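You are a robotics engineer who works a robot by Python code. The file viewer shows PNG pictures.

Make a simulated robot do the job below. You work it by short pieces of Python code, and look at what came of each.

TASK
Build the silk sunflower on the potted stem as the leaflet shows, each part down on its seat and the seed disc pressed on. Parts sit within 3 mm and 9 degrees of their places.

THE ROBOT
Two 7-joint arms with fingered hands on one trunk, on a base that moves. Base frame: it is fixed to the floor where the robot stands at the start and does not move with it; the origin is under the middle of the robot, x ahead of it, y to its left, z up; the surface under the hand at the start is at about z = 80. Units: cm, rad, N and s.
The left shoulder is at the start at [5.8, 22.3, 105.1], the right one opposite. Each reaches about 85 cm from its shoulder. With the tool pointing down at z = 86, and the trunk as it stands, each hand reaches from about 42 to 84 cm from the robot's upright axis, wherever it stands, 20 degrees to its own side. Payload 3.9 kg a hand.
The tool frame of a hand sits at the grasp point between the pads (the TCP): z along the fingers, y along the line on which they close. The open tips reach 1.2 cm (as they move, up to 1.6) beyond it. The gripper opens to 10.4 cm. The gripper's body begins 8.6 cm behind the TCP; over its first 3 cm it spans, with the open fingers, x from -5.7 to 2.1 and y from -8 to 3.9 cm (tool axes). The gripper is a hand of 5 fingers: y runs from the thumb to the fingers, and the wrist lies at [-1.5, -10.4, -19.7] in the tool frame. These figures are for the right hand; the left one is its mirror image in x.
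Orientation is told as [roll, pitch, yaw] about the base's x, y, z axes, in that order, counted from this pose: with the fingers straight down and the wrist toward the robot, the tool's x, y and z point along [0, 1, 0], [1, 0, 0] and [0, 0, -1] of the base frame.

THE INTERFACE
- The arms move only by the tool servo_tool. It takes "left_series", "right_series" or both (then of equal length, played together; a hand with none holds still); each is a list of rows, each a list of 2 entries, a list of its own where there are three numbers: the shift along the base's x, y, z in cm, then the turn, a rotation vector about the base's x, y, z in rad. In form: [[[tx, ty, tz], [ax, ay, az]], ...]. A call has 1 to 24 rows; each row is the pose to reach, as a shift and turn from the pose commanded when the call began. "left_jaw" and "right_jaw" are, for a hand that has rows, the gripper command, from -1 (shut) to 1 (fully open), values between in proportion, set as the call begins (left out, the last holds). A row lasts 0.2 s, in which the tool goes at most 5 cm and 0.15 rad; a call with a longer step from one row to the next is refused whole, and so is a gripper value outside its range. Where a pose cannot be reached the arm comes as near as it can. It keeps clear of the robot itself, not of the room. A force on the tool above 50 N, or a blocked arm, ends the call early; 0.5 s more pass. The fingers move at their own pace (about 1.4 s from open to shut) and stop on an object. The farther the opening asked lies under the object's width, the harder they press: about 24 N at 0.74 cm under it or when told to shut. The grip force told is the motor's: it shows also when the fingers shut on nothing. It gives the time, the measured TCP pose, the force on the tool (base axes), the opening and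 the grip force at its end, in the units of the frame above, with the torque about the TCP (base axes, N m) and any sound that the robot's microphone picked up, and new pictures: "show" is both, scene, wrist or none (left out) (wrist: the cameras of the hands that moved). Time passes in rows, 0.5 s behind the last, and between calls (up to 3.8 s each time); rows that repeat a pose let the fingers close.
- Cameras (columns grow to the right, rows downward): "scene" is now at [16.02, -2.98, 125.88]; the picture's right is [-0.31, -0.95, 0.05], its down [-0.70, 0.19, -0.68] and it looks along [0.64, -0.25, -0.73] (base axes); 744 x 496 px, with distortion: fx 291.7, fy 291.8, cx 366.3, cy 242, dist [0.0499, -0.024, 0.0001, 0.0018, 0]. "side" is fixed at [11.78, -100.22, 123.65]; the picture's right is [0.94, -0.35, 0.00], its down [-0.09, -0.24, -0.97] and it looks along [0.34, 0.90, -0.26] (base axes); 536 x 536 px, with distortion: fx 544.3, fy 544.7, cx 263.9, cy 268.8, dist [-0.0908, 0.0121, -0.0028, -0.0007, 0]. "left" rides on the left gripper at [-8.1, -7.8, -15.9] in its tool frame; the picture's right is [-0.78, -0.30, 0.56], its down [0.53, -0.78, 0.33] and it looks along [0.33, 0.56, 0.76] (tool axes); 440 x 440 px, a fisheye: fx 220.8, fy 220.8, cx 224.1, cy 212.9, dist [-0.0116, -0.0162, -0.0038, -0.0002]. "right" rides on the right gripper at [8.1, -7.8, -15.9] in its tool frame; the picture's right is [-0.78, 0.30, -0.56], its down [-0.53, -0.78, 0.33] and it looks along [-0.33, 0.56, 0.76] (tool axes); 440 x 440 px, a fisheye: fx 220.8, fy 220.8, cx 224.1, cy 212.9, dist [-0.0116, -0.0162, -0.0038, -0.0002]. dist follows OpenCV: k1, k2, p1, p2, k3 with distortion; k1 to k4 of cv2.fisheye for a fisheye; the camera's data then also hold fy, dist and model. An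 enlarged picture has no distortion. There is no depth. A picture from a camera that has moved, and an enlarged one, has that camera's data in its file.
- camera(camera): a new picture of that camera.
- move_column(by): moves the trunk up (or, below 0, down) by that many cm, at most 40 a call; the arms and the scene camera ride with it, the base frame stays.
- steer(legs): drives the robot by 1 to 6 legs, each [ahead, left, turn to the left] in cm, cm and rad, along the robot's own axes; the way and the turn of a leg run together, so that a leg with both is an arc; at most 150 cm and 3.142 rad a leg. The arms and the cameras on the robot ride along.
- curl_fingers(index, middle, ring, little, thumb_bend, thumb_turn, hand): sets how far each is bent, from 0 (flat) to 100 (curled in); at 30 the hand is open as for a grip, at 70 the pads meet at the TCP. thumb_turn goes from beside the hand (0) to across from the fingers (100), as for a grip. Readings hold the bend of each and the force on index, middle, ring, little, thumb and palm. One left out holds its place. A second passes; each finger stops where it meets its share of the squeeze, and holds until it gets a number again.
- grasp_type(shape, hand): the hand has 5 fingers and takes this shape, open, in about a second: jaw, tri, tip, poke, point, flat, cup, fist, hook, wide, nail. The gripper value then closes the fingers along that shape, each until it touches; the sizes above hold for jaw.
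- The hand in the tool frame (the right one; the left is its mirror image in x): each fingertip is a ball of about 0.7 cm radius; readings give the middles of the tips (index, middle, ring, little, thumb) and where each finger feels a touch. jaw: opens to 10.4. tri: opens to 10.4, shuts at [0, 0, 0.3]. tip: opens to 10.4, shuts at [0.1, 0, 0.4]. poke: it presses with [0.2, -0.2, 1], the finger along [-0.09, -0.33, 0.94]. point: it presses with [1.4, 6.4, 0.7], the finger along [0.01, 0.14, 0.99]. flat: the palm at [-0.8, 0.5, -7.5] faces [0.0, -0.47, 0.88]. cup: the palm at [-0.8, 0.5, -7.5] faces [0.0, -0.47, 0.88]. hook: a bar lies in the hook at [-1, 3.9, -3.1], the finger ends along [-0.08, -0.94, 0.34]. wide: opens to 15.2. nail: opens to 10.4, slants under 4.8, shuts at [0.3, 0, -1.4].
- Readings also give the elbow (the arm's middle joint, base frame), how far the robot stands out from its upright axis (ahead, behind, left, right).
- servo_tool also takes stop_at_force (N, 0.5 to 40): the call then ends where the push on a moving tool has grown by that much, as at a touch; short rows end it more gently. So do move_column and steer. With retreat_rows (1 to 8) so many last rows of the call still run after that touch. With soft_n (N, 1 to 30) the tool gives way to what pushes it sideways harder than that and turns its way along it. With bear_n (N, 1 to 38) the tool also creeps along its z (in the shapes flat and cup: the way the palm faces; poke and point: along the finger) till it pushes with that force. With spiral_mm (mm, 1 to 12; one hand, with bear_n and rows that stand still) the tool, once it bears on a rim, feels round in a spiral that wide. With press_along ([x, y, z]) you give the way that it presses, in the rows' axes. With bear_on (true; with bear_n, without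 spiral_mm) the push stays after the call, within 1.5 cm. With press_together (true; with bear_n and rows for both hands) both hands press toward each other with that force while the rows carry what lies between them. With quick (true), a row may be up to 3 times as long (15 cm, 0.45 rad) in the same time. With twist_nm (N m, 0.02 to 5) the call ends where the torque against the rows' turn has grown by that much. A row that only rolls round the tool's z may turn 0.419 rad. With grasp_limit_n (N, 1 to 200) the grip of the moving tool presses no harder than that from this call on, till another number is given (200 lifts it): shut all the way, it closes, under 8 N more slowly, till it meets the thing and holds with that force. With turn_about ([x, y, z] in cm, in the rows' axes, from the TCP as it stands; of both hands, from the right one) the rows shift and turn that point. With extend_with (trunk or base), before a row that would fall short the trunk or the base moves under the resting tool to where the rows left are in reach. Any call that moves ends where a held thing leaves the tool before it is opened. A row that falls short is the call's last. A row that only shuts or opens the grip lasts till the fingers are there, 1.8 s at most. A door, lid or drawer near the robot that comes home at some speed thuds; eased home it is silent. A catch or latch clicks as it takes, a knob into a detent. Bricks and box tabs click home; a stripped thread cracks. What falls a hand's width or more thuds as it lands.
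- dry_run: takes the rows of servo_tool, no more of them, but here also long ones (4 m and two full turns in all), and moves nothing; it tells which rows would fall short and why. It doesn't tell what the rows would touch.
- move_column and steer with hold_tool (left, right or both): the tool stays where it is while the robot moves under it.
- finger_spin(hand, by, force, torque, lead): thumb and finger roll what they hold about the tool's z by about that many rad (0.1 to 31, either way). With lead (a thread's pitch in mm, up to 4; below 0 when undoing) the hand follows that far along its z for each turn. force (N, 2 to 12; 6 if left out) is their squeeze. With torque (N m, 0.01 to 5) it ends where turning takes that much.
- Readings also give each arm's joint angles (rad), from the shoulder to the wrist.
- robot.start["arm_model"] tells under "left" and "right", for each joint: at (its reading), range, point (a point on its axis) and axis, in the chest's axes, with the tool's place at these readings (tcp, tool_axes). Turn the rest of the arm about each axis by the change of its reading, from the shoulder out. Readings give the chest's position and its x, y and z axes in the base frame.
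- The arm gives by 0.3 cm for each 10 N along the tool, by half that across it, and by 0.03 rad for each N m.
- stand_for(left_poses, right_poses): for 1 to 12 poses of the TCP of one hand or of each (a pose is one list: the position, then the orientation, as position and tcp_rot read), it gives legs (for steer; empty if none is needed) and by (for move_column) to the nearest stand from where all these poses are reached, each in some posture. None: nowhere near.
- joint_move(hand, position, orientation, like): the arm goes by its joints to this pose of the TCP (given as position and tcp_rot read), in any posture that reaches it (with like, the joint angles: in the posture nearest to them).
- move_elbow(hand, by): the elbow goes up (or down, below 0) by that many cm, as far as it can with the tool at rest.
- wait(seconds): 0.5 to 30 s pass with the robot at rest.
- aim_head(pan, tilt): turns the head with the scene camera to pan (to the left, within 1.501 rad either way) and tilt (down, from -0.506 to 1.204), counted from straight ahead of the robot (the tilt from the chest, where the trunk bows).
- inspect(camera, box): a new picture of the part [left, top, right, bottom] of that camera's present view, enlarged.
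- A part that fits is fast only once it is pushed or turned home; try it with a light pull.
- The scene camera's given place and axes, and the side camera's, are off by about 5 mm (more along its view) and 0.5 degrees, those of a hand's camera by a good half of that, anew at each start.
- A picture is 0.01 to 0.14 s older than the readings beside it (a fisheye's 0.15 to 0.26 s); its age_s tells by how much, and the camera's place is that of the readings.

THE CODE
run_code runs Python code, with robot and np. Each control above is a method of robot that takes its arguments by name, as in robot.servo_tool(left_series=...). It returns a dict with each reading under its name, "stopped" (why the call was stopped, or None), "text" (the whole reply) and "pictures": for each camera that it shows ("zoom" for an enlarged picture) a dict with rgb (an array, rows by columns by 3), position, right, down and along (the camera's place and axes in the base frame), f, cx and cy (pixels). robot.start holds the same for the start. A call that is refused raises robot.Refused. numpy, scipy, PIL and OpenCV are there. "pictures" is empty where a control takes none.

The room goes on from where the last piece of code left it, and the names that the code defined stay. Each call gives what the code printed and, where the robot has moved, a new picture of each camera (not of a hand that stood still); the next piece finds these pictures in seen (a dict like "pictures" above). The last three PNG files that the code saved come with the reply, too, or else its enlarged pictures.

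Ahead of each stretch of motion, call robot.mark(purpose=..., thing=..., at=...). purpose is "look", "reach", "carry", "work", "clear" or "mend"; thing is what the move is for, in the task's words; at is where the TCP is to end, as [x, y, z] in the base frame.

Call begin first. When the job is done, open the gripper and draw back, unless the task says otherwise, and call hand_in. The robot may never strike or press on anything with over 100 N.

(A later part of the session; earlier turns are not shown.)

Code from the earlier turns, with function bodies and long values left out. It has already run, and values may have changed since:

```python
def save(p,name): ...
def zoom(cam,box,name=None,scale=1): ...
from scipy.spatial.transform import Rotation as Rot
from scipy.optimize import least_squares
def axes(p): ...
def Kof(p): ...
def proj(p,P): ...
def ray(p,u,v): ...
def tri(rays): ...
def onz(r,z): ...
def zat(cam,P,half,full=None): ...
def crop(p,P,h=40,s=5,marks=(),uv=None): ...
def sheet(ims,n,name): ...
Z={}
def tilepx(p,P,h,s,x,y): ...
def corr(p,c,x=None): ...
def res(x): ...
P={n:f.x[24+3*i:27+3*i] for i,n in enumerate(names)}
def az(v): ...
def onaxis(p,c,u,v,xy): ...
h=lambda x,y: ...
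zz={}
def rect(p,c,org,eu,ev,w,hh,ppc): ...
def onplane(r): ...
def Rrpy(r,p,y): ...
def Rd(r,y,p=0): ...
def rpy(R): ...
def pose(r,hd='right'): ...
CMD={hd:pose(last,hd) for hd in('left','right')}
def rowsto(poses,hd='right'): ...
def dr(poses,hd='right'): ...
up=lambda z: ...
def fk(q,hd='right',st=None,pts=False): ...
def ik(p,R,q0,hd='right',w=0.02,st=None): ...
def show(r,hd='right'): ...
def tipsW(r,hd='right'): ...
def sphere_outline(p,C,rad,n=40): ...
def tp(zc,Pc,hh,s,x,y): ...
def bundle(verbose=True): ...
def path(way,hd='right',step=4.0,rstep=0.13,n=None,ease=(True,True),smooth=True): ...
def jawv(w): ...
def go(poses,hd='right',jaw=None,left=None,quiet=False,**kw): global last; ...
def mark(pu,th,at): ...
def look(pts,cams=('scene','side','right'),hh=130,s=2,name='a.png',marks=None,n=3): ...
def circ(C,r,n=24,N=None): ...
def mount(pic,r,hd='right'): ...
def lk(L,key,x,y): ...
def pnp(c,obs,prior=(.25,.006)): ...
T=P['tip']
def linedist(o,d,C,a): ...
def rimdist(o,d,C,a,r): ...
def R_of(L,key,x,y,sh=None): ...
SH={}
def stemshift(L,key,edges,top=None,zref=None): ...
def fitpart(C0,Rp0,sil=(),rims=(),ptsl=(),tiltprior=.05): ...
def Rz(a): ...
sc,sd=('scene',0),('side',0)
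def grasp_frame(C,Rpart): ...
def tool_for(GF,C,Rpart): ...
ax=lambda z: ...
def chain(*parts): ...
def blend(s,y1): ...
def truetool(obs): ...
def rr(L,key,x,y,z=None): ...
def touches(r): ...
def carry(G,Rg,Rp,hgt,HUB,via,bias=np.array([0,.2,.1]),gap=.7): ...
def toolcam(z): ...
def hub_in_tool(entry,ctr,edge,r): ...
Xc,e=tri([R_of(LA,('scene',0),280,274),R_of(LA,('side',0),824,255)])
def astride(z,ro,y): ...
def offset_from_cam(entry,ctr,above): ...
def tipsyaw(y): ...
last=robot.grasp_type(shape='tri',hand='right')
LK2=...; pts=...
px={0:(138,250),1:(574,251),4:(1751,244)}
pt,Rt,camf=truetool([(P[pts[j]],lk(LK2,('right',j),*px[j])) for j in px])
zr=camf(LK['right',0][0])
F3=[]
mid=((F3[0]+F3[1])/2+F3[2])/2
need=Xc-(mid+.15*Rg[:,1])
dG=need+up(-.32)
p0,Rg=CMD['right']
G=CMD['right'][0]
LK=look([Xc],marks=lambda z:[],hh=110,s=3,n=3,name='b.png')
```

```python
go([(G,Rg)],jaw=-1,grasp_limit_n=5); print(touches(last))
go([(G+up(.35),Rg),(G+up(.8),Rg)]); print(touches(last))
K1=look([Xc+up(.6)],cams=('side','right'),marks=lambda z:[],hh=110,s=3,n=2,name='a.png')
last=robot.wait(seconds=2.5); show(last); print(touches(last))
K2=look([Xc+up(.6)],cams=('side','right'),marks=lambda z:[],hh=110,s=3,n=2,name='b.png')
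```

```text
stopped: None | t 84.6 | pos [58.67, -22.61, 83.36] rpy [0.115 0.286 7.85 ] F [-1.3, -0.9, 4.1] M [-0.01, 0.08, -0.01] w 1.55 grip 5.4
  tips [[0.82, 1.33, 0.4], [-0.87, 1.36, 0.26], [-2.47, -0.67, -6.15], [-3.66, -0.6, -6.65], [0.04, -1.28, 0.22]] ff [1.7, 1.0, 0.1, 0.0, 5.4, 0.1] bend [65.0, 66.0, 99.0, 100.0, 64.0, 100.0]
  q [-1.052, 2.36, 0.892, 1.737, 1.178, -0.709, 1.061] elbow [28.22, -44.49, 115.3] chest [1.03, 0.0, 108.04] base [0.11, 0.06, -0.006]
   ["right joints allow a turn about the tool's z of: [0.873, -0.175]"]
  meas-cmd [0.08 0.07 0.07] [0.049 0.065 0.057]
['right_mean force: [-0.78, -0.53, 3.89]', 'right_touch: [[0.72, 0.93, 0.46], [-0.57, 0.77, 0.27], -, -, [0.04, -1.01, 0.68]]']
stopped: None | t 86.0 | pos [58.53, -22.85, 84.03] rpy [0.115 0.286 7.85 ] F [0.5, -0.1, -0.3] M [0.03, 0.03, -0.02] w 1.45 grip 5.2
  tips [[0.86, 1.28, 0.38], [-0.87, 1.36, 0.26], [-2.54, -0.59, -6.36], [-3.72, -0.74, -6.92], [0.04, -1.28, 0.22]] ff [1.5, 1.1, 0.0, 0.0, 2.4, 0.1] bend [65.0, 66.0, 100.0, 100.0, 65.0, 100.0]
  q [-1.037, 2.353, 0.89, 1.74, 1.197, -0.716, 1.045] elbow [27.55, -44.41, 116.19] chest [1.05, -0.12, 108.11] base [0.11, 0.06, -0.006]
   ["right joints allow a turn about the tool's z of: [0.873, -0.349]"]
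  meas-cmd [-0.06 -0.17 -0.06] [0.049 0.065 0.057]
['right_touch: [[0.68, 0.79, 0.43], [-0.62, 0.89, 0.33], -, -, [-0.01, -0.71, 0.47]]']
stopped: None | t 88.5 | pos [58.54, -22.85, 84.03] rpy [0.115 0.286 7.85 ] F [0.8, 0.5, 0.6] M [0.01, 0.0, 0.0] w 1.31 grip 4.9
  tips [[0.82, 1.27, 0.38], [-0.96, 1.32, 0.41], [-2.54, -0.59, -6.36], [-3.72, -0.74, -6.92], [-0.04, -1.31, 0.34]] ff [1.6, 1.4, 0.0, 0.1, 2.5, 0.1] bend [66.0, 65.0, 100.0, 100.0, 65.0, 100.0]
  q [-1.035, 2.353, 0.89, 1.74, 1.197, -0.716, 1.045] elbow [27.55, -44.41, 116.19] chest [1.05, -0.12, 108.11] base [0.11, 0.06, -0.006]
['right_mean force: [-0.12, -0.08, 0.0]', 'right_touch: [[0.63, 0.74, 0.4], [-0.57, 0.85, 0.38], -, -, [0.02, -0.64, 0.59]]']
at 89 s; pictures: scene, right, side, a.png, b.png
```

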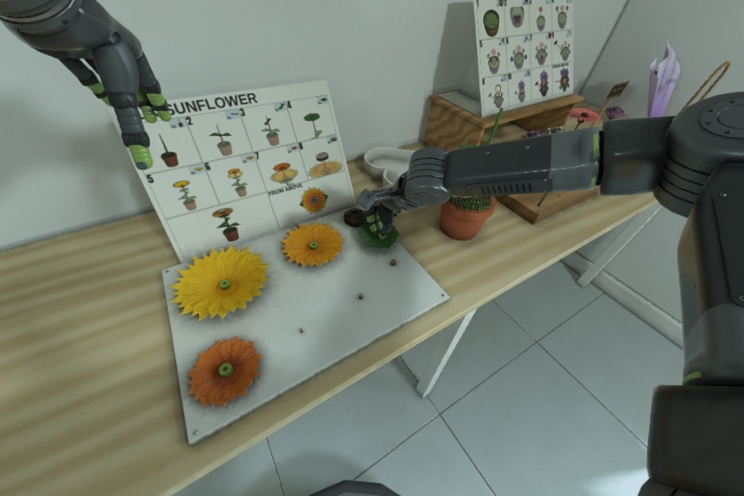

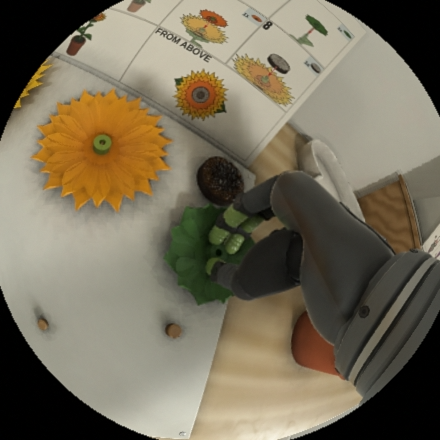

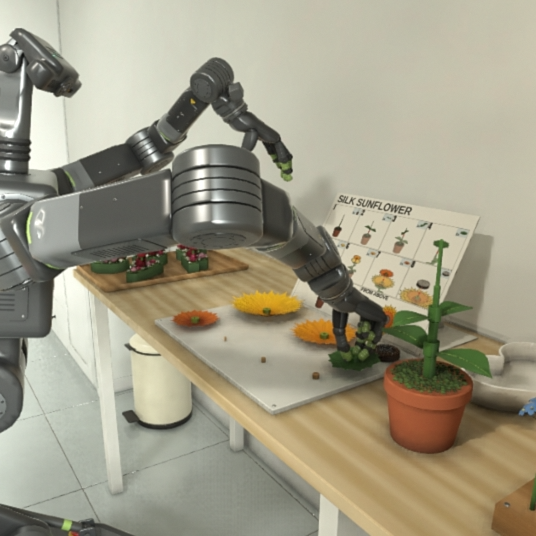

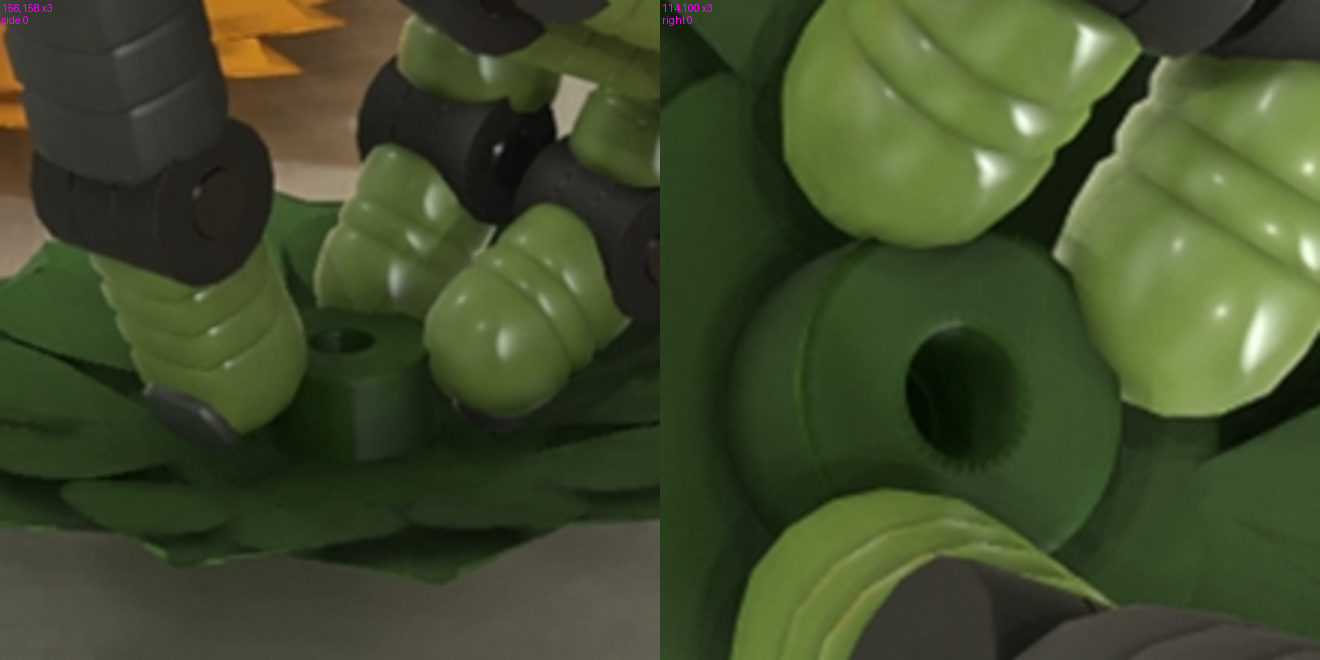

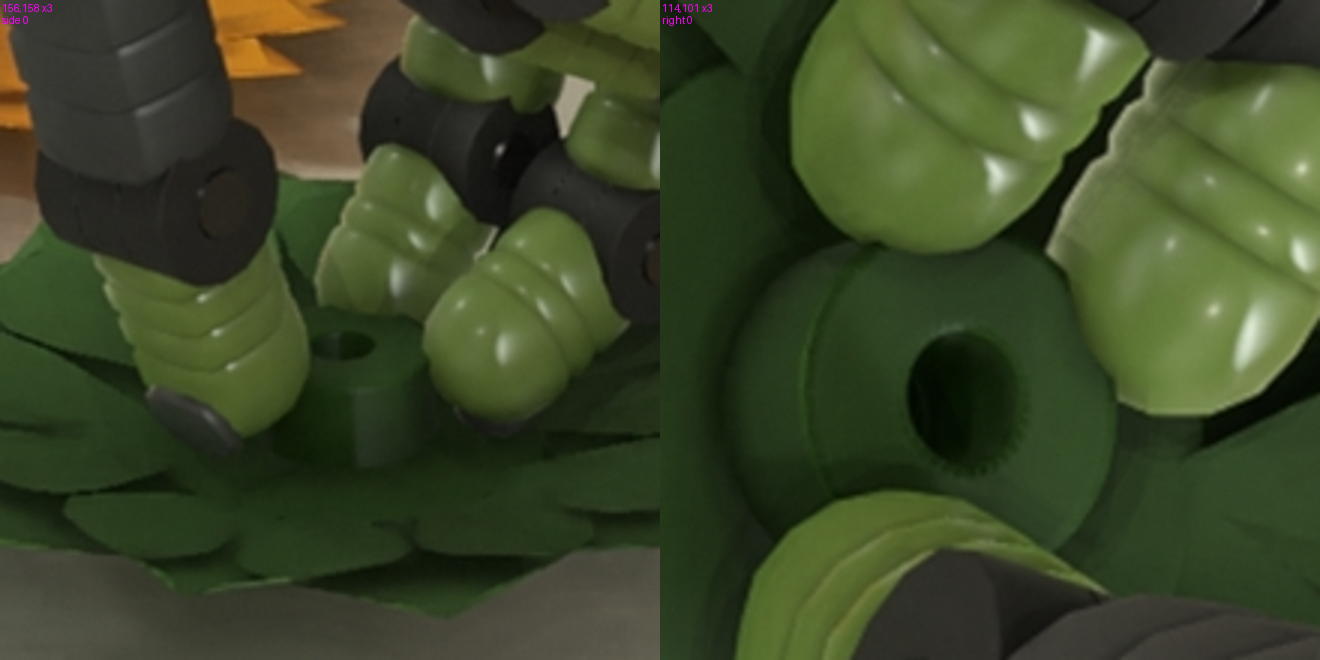

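```python
go([(G+up(.35),Rg),(G+up(.1),Rg),(G,Rg),(G,Rg)],jaw=-1,grasp_limit_n=2.2); print(touches(last))
K0=look([Xc+up(.6)],cams=('side','right'),marks=lambda z:[],hh=110,s=3,n=2,name='a.png')
```

```text
stopped: None | t 89.6 | pos [58.55, -22.74, 83.52] rpy [0.115 0.172 7.85 ] F [0.5, 0.9, 4.3] M [0.0, 0.02, -0.02] w 1.11 grip 2.6
  tips [[0.91, 1.34, 0.38], [-0.96, 1.32, 0.41], [-2.48, -0.59, -6.06], [-3.71, -0.77, -6.59], [-0.04, -1.31, 0.34]] ff [3.1, 1.8, 0.0, 0.1, 3.7, 0.1] bend [65.0, 65.0, 99.0, 99.0, 66.0, 100.0]
  q [-1.049, 2.358, 0.888, 1.737, 1.178, -0.707, 1.061] elbow [27.59, -44.29, 115.52] chest [1.0, -0.1, 108.12] base [0.11, 0.06, -0.006]
   ["right joints allow a turn about the tool's z of: [0.873, -0.175]"]
  meas-cmd [-0.04 -0.06  0.23] [ 0.065 -0.049  0.057]
['right_touch: [[0.85, 1.02, 0.6], [-0.69, 0.98, 0.61], -, -, [0.11, -0.78, 0.61]]']
at 90 s; pictures: scene, right, side, a.png
```

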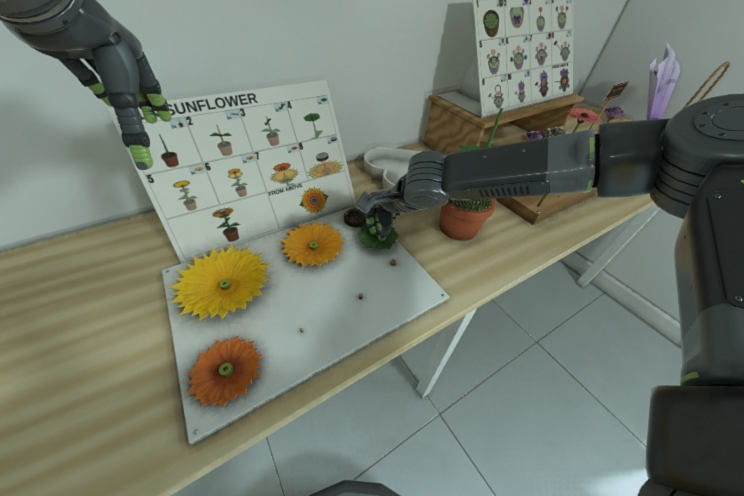

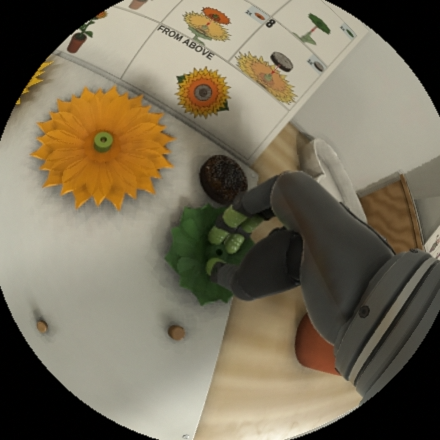

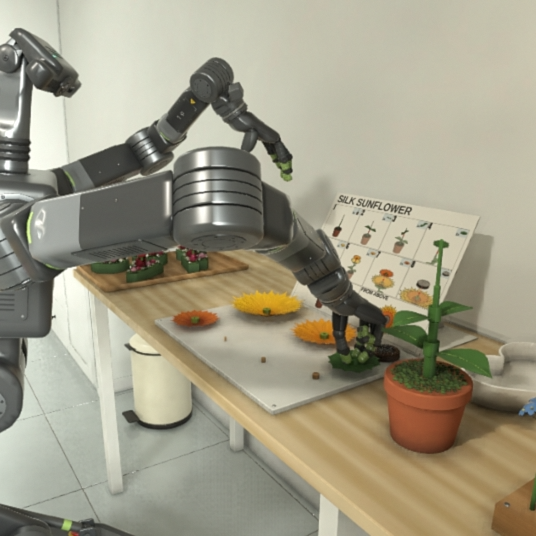

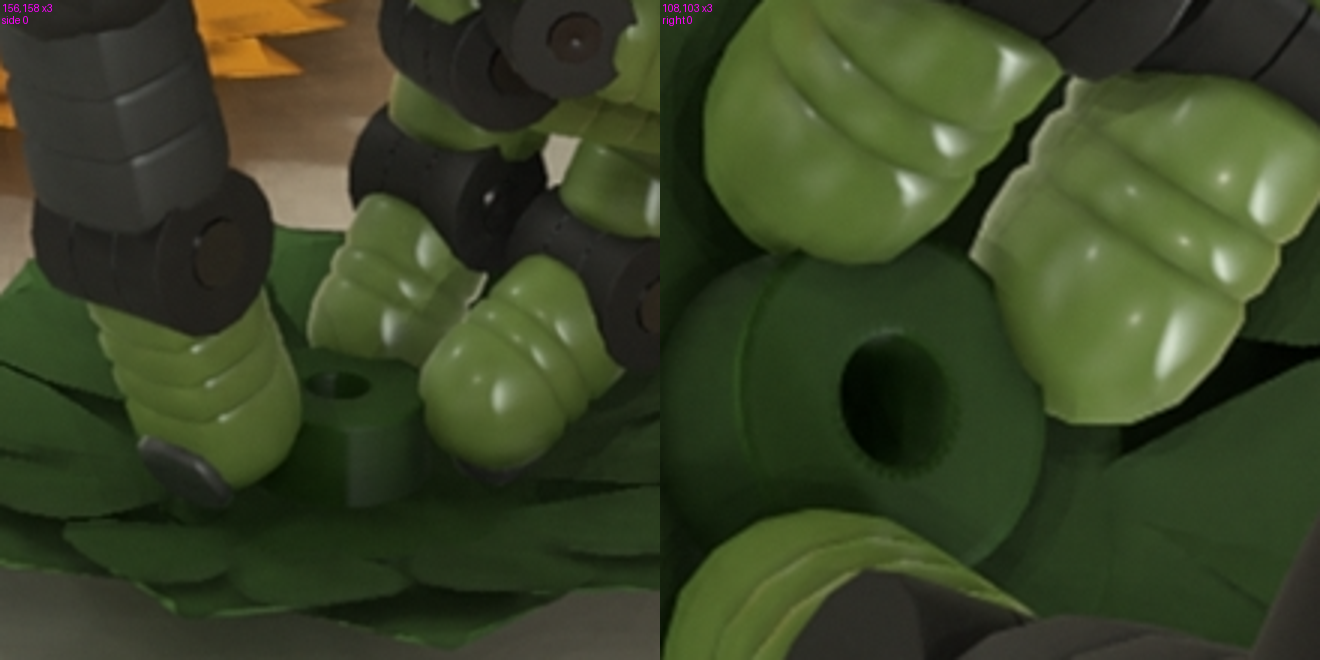

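```python
go([(G+up(.35),Rg),(G+up(.8),Rg)]); print(touches(last))
K1=look([Xc+up(.6)],cams=('side','right'),marks=lambda z:[],hh=165,s=2,n=2,name='a.png')
last=robot.wait(seconds=2); show(last); print(touches(last))
K2=look([Xc+up(.6)],cams=('side','right'),marks=lambda z:[],hh=165,s=2,n=2,name='b.png')
```

```text
stopped: None | t 90.5 | pos [58.54, -22.83, 84.04] rpy [0.115 0.286 7.85 ] F [0.1, -0.5, -0.4] M [-0.01, 0.0, 0.02] w 1.34 grip 2.6
  tips [[0.91, 1.34, 0.38], [-0.96, 1.32, 0.41], [-2.5, -0.61, -5.81], [-3.59, -0.87, -6.55], [-0.04, -1.31, 0.34]] ff [1.1, 0.7, 0.1, 0.0, 1.4, 0.0] bend [66.0, 65.0, 98.0, 99.0, 65.0, 100.0]
  q [-1.035, 2.354, 0.887, 1.744, 1.192, -0.714, 1.052] elbow [27.71, -44.19, 115.91] chest [1.04, -0.12, 108.11] base [0.11, 0.06, -0.006]
   ["right joints allow a turn about the tool's z of: [0.873, -0.349]"]
  meas-cmd [-0.05 -0.15 -0.05] [0.049 0.065 0.057]
['right_touch: [[0.58, 0.78, 0.37], [-0.48, 0.81, 0.41], -, -, [-0.06, -0.8, 0.59]]']
stopped: None | t 92.5 | pos [58.56, -22.86, 84.06] rpy [0.115 0.286 7.85 ] F [0.5, -0.1, 0.3] M [0.01, 0.01, -0.03] w 1.34 grip 2.2
  tips [[0.91, 1.34, 0.38], [-0.96, 1.32, 0.41], [-2.5, -0.61, -5.81], [-3.59, -0.87, -6.55], [-0.04, -1.31, 0.34]] ff [1.0, 0.9, 0.0, 0.0, 1.5, 0.1] bend [66.0, 65.0, 98.0, 99.0, 65.0, 100.0]
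  q [-1.035, 2.354, 0.887, 1.744, 1.194, -0.714, 1.051] elbow [27.71, -44.19, 115.91] chest [1.05, -0.12, 108.11] base [0.11, 0.06, -0.006]
['right_mean force: [-0.01, -0.04, -0.17]', 'right_touch: [[0.63, 0.86, 0.43], [-0.51, 0.79, 0.4], -, -, [-0.07, -0.74, 0.58]]']
at 93 s; pictures: scene, right, side, a.png, b.png
```

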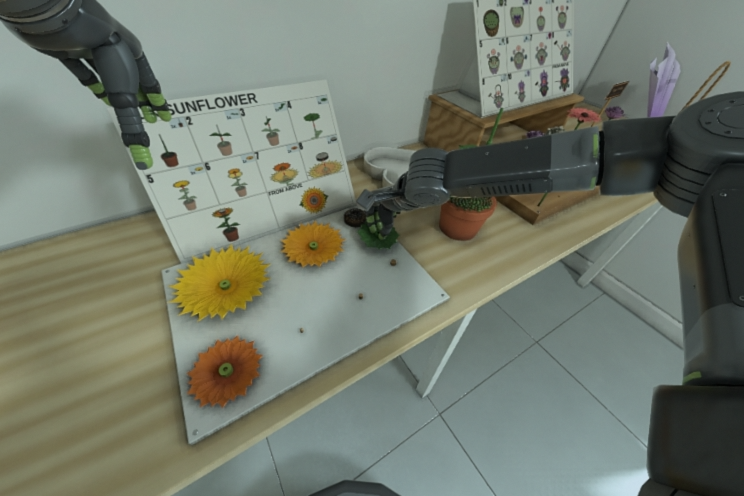

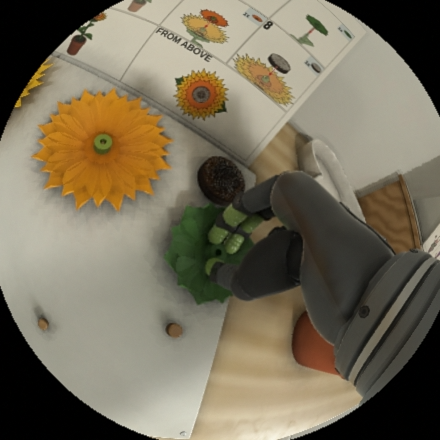

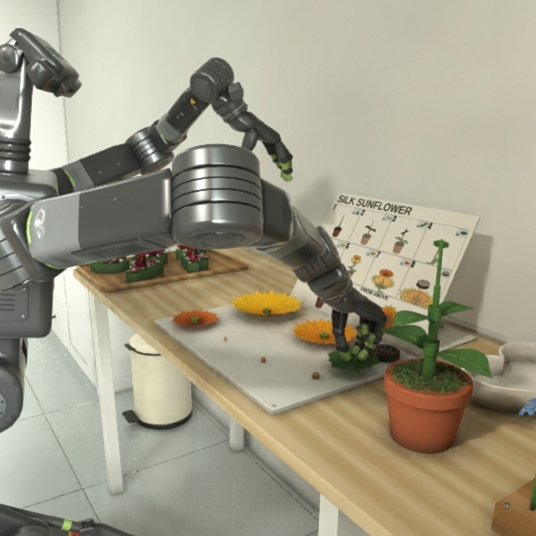

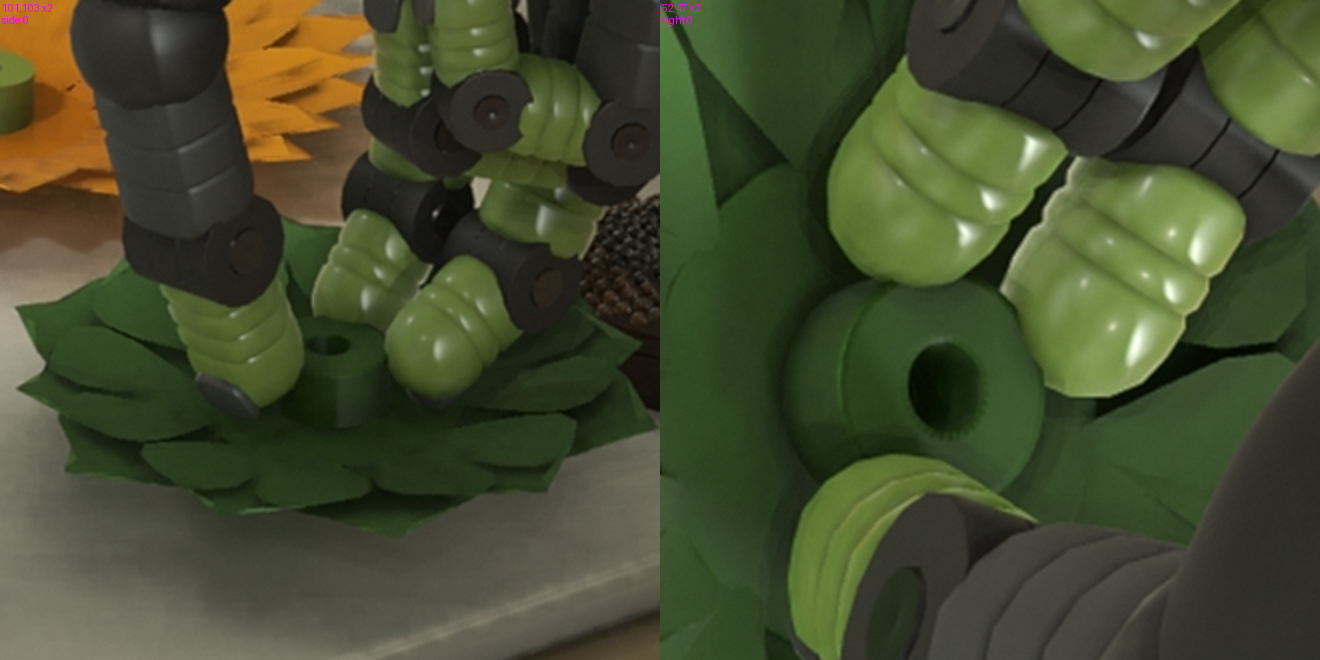

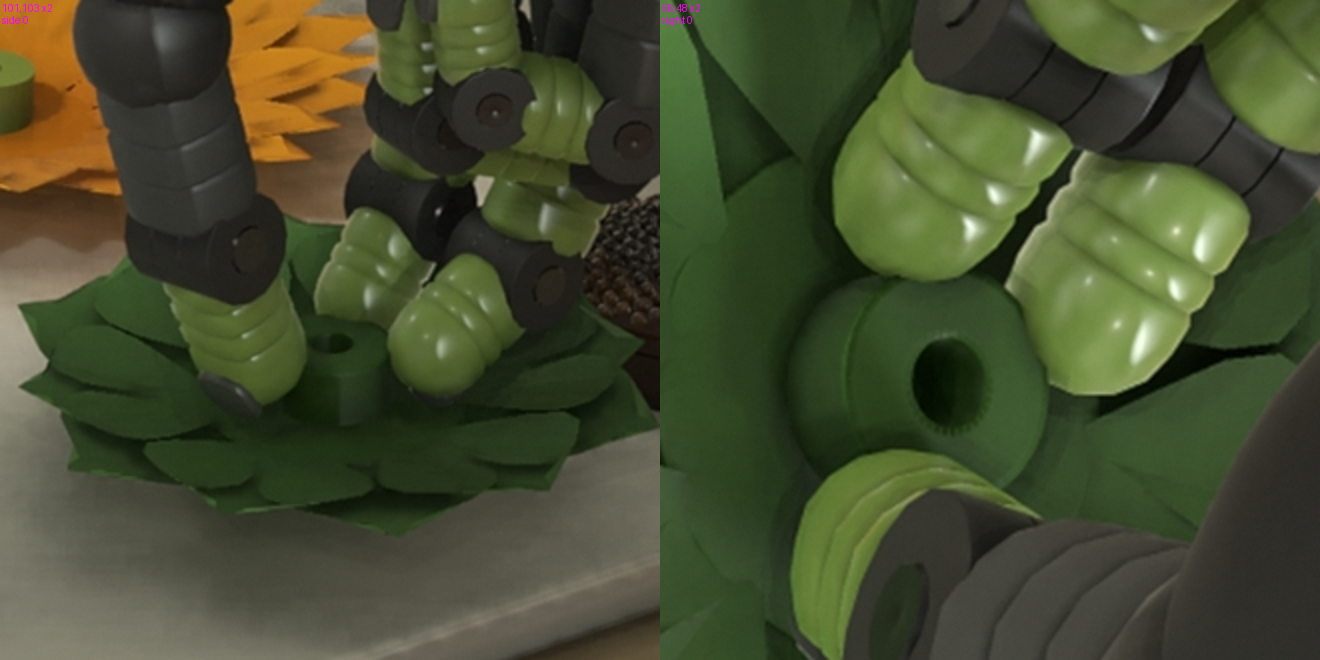

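```python
hub=Xc+up(.55)
LA=look([hub],cams=('scene','side'),marks=lambda z:[],hh=225,s=2,n=2,name='a.png')
sheet([crop(corr(Z['scene','calw'],'scene'),P['cal'],225,2),crop(corr(zz['cal'],'side'),P['cal'],225,2)],2,'b.png')
L0={('scene',0):(Z['scene','calw'],corr(Z['scene','calw'],'scene'),P['cal'],225,2),('side',0):(zz['cal'],corr(zz['cal'],'side'),P['cal'],225,2)}
```

```text
at 93 s; pictures: a.png, b.png
```

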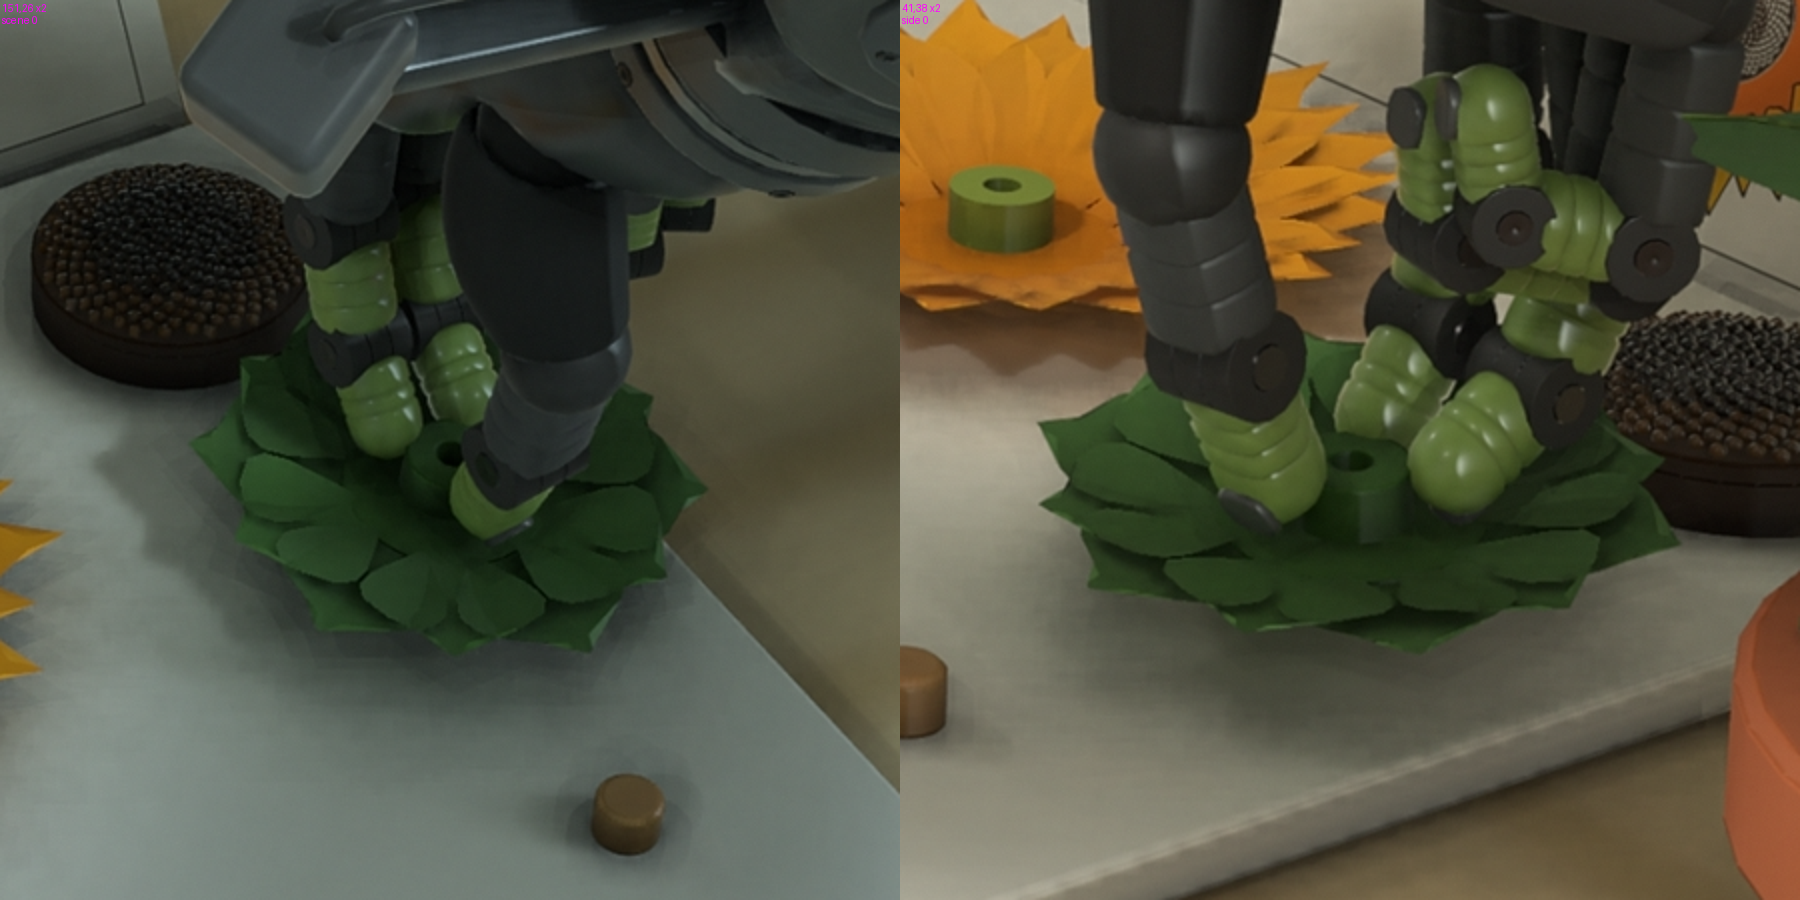

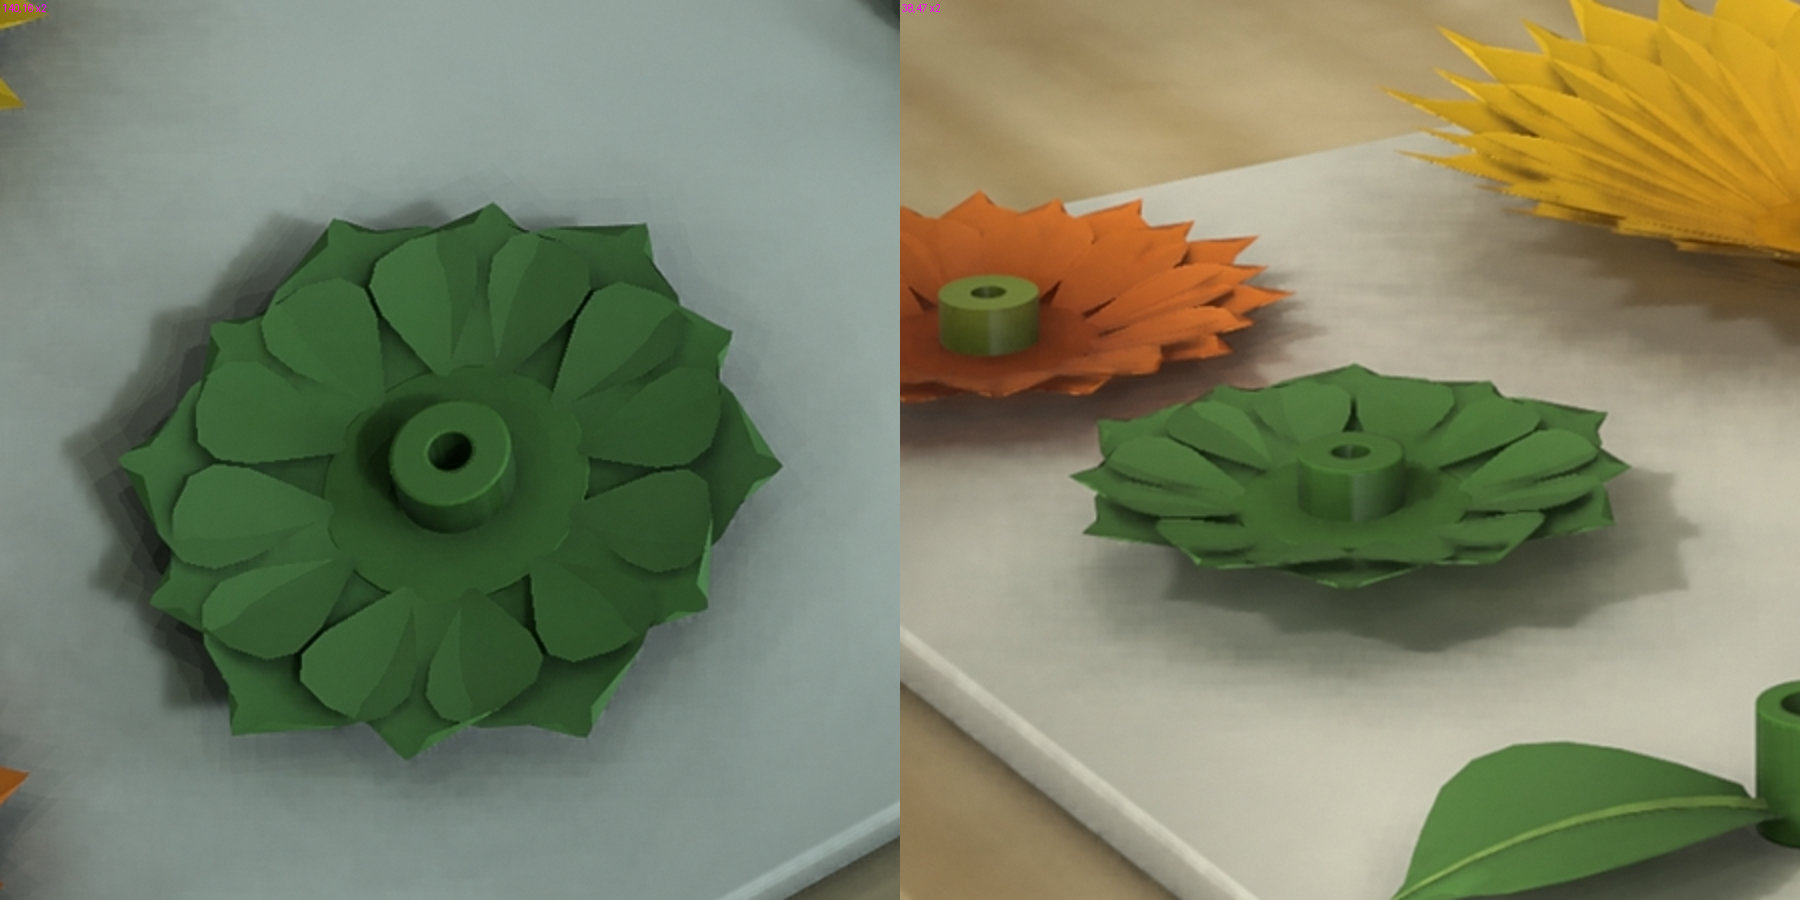

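```python
def ringpts(M):
    N,rl,hl,rs,hs=M; a=np.arange(2*N)*np.pi/N; r=np.where(np.arange(2*N)%2,rs,rl); h=np.where(np.arange(2*N)%2,hs,hl)
    return np.c_[r*np.cos(a),r*np.sin(a),h]
def raydist(o,d,Q): return np.linalg.norm(np.cross(Q-o,d),axis=1)
def ringmodel(M0,C,Rr,rays):
    M=list(M0)
    for it in range(3):
        Q=ringpts(M)@Rr.T+C; idx=[int(np.argmin(raydist(o,d,Q))) for o,d in rays]
        def f(x):
            R=Rot.from_rotvec([0,0,x[4]]).as_matrix()@Rr; Q=ringpts([M[0],*x[:4]])@R.T+C+x[5:8]
            return np.r_[np.concatenate([np.cross(Q[i]-o,d) for i,(o,d) in zip(idx,rays)])/.02,x[5:7]/.05,x[7]/.001]
        s=least_squares(f,[*M[1:],0,0,0,0],loss='soft_l1',f_scale=2); M=[M[0],*s.x[:4]]
    print('model',np.round(M,3),np.degrees(s.x[4]),s.x[5:],'res',np.round(np.linalg.norm(s.fun[:-3].reshape(-1,3),axis=1)*.02,2)); return M
def ringfit(M,C,Rr,rays,extra=(),sil=(),rims=()):
    for it in range(3):
        Q=ringpts(M)@Rr.T+C; idx=[int(np.argmin(raydist(o,d,Q))) for o,d in rays]
        import io,contextlib
        with contextlib.redirect_stdout(io.StringIO() if it<2 else __import__('sys').stdout):
            C,Rr=fitpart(C,Rr,sil,rims,[(r,ringpts(M)[i]) for r,i in zip(rays,idx)]+list(extra),tiltprior=.2)
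    print(idx); return C,Rr
SH.clear()
rays=[R_of(L0,sc,*q) for q in[(493,203),(647,223),(733,332),(783,466),(707,608),(587,738),(408,760),(232,736),(150,602),(120,460),(211,323),(333,219)]]+[R_of(L0,sd,*q) for q in[(1355,363),(1491,382),(1608,412),(1631,467),(1614,526),(1084,533),(1070,476),(1099,421)]]
MC=ringmodel([6,4.92,-.33,4.62,-.25],P['cal'],Rz(12.6),rays)
rays=[R_of(LA,sc,*q) for q in[(241,359),(190,442),(237,541),(316,631),(450,654),(590,652),(666,575),(707,489),(653,396)]]+[R_of(LA,sd,*q) for q in[(1038,422),(1040,504),(1088,590),(1245,633),(1425,652),(1571,607),(1680,544),(1664,460)]]
C,Rr=ringfit(MC,hub,Rz(10),rays,[(R_of(LA,sd,1353,460),[0,0,0])])
```

```text
model [ 6.     4.974 -0.367  4.656 -0.36 ] -0.05767019742395247 [ 0.014 -0.001 -0.   ] res [0.01 0.02 0.01 0.01 0.   0.02 0.03 0.02 0.02 0.02 0.04 0.02 0.02 0.02 0.02 0.03 0.03 0.03 0.02 0.03]
res [-0.    0.01 -0.01 -0.03 -0.02 -0.03 -0.02  0.02 -0.02  0.03  0.01  0.02  0.04 -0.05  0.05 -0.01 -0.   -0.01 -0.01 -0.03  0.01  0.02  0.01  0.01
 -0.    0.02 -0.01  0.01 -0.    0.    0.   -0.01 -0.01 -0.03  0.02  0.01 -0.02  0.01 -0.01  0.02 -0.04 -0.05  0.01 -0.01 -0.01  0.01  0.01  0.04
 -0.01  0.02  0.03  0.   -0.   -0.  ]
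top [ 58.71  -22.673  83.666] axis [-0.09  -0.048  0.995] tilt deg 5.821579934454138 yaw 11.176332926021875
[1, 2, 3, 4, 5, 6, 7, 8, 9, 4, 5, 6, 7, 8, 9, 10, 11]
at 93 s; pictures: none, as the robot has not moved
```

```python
def carry2(C,Rr,yaw,hgt,vias,gap=.7,first=(.5,1.7,3.8)):
    GF=grasp_frame(C,Rr); G,Rg=CMD['right']; H,Rp=tool_for(GF,T+up(gap+hgt),Rz(yaw))
    def mid(s): return Rot.from_rotvec(s*Rot.from_matrix(Rp@Rg.T).as_rotvec()).as_matrix()@Rg
    d=(G-H)*[1,1,0]; d/=np.linalg.norm(d)
    way=chain([(G+up(z),Rg) for z in first],lambda:path([(np.array(v,float),mid(s)) for v,s in vias]+[(H+10*d+up(1.0),mid(.92)),(H+1.6*d+up(.4),mid(.99)),(H,Rp)],step=4.2,ease=(False,True)))
    return way,H,GF
way,H,GF=carry2(C,Rr,-21.6,2.15,[([58.5,-23.2,96],.25),([58.4,-26,107],.6)])
t=robot.dry_run(right_series=rowsto(way))['text']; print(len(way),t); print(np.degrees(rpy(way[-1][1])))
if t.startswith('every'):
    mark('carry','calyx',H+up(-7)); go(way); print(touches(last))
    hub=T+up(2.85)
    LA=look([T+up(1.8)],cams=('scene','side'),marks=lambda z:[],hh=250,s=2,n=2,name='a.png')
    LB=look([T+up(1.3)],cams=('scene','side'),marks=lambda z:[],hh=95,s=4,n=2,name='b.png')
```

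```text
14 every row is in reach
right fingertips at the last pose, as now bent (base frame): [[59.6, -43.8, 111.9], [58.9, -45.5, 112.0], [57.1, -46.2, 118.5], [56.5, -47.1, 119.1], [56.9, -43.6, 112.3]]
[ -1.955   5.693 -25.17 ]
stopped: None | t 96.4 | pos [58.01, -43.92, 112.32] rpy [ -2.235   5.615 -24.752] F [-0.2, 0.3, -0.4] M [0.04, 0.01, 0.0] w 1.23 grip 2.0
  tips [[0.84, 1.32, 0.3], [-0.96, 1.32, 0.41], [-2.5, -0.61, -5.81], [-3.59, -0.87, -6.55], [-0.07, -1.39, 0.35]] ff [0.8, 0.9, 0.1, 0.0, 1.4, 0.0] bend [66.0, 66.0, 98.0, 99.0, 66.0, 100.0]
  q [-0.55, 2.332, 0.887, 1.145, 1.735, -1.389, 0.602] elbow [20.86, -45.19, 124.67] chest [1.21, -0.05, 107.8] base [0.11, 0.06, -0.006]
   ["right joints allow a turn about the tool's z of: [0.873, -1.222]"]
  meas-cmd [-0.145  0.07  -0.152] [-0.285  0.046  0.446]
['right_touch: [[0.67, 0.82, 0.5], [-0.45, 0.81, 0.36], -, -, [0.0, -0.86, 0.59]]']
at 96 s; pictures: scene, right, side, a.png, b.png
```

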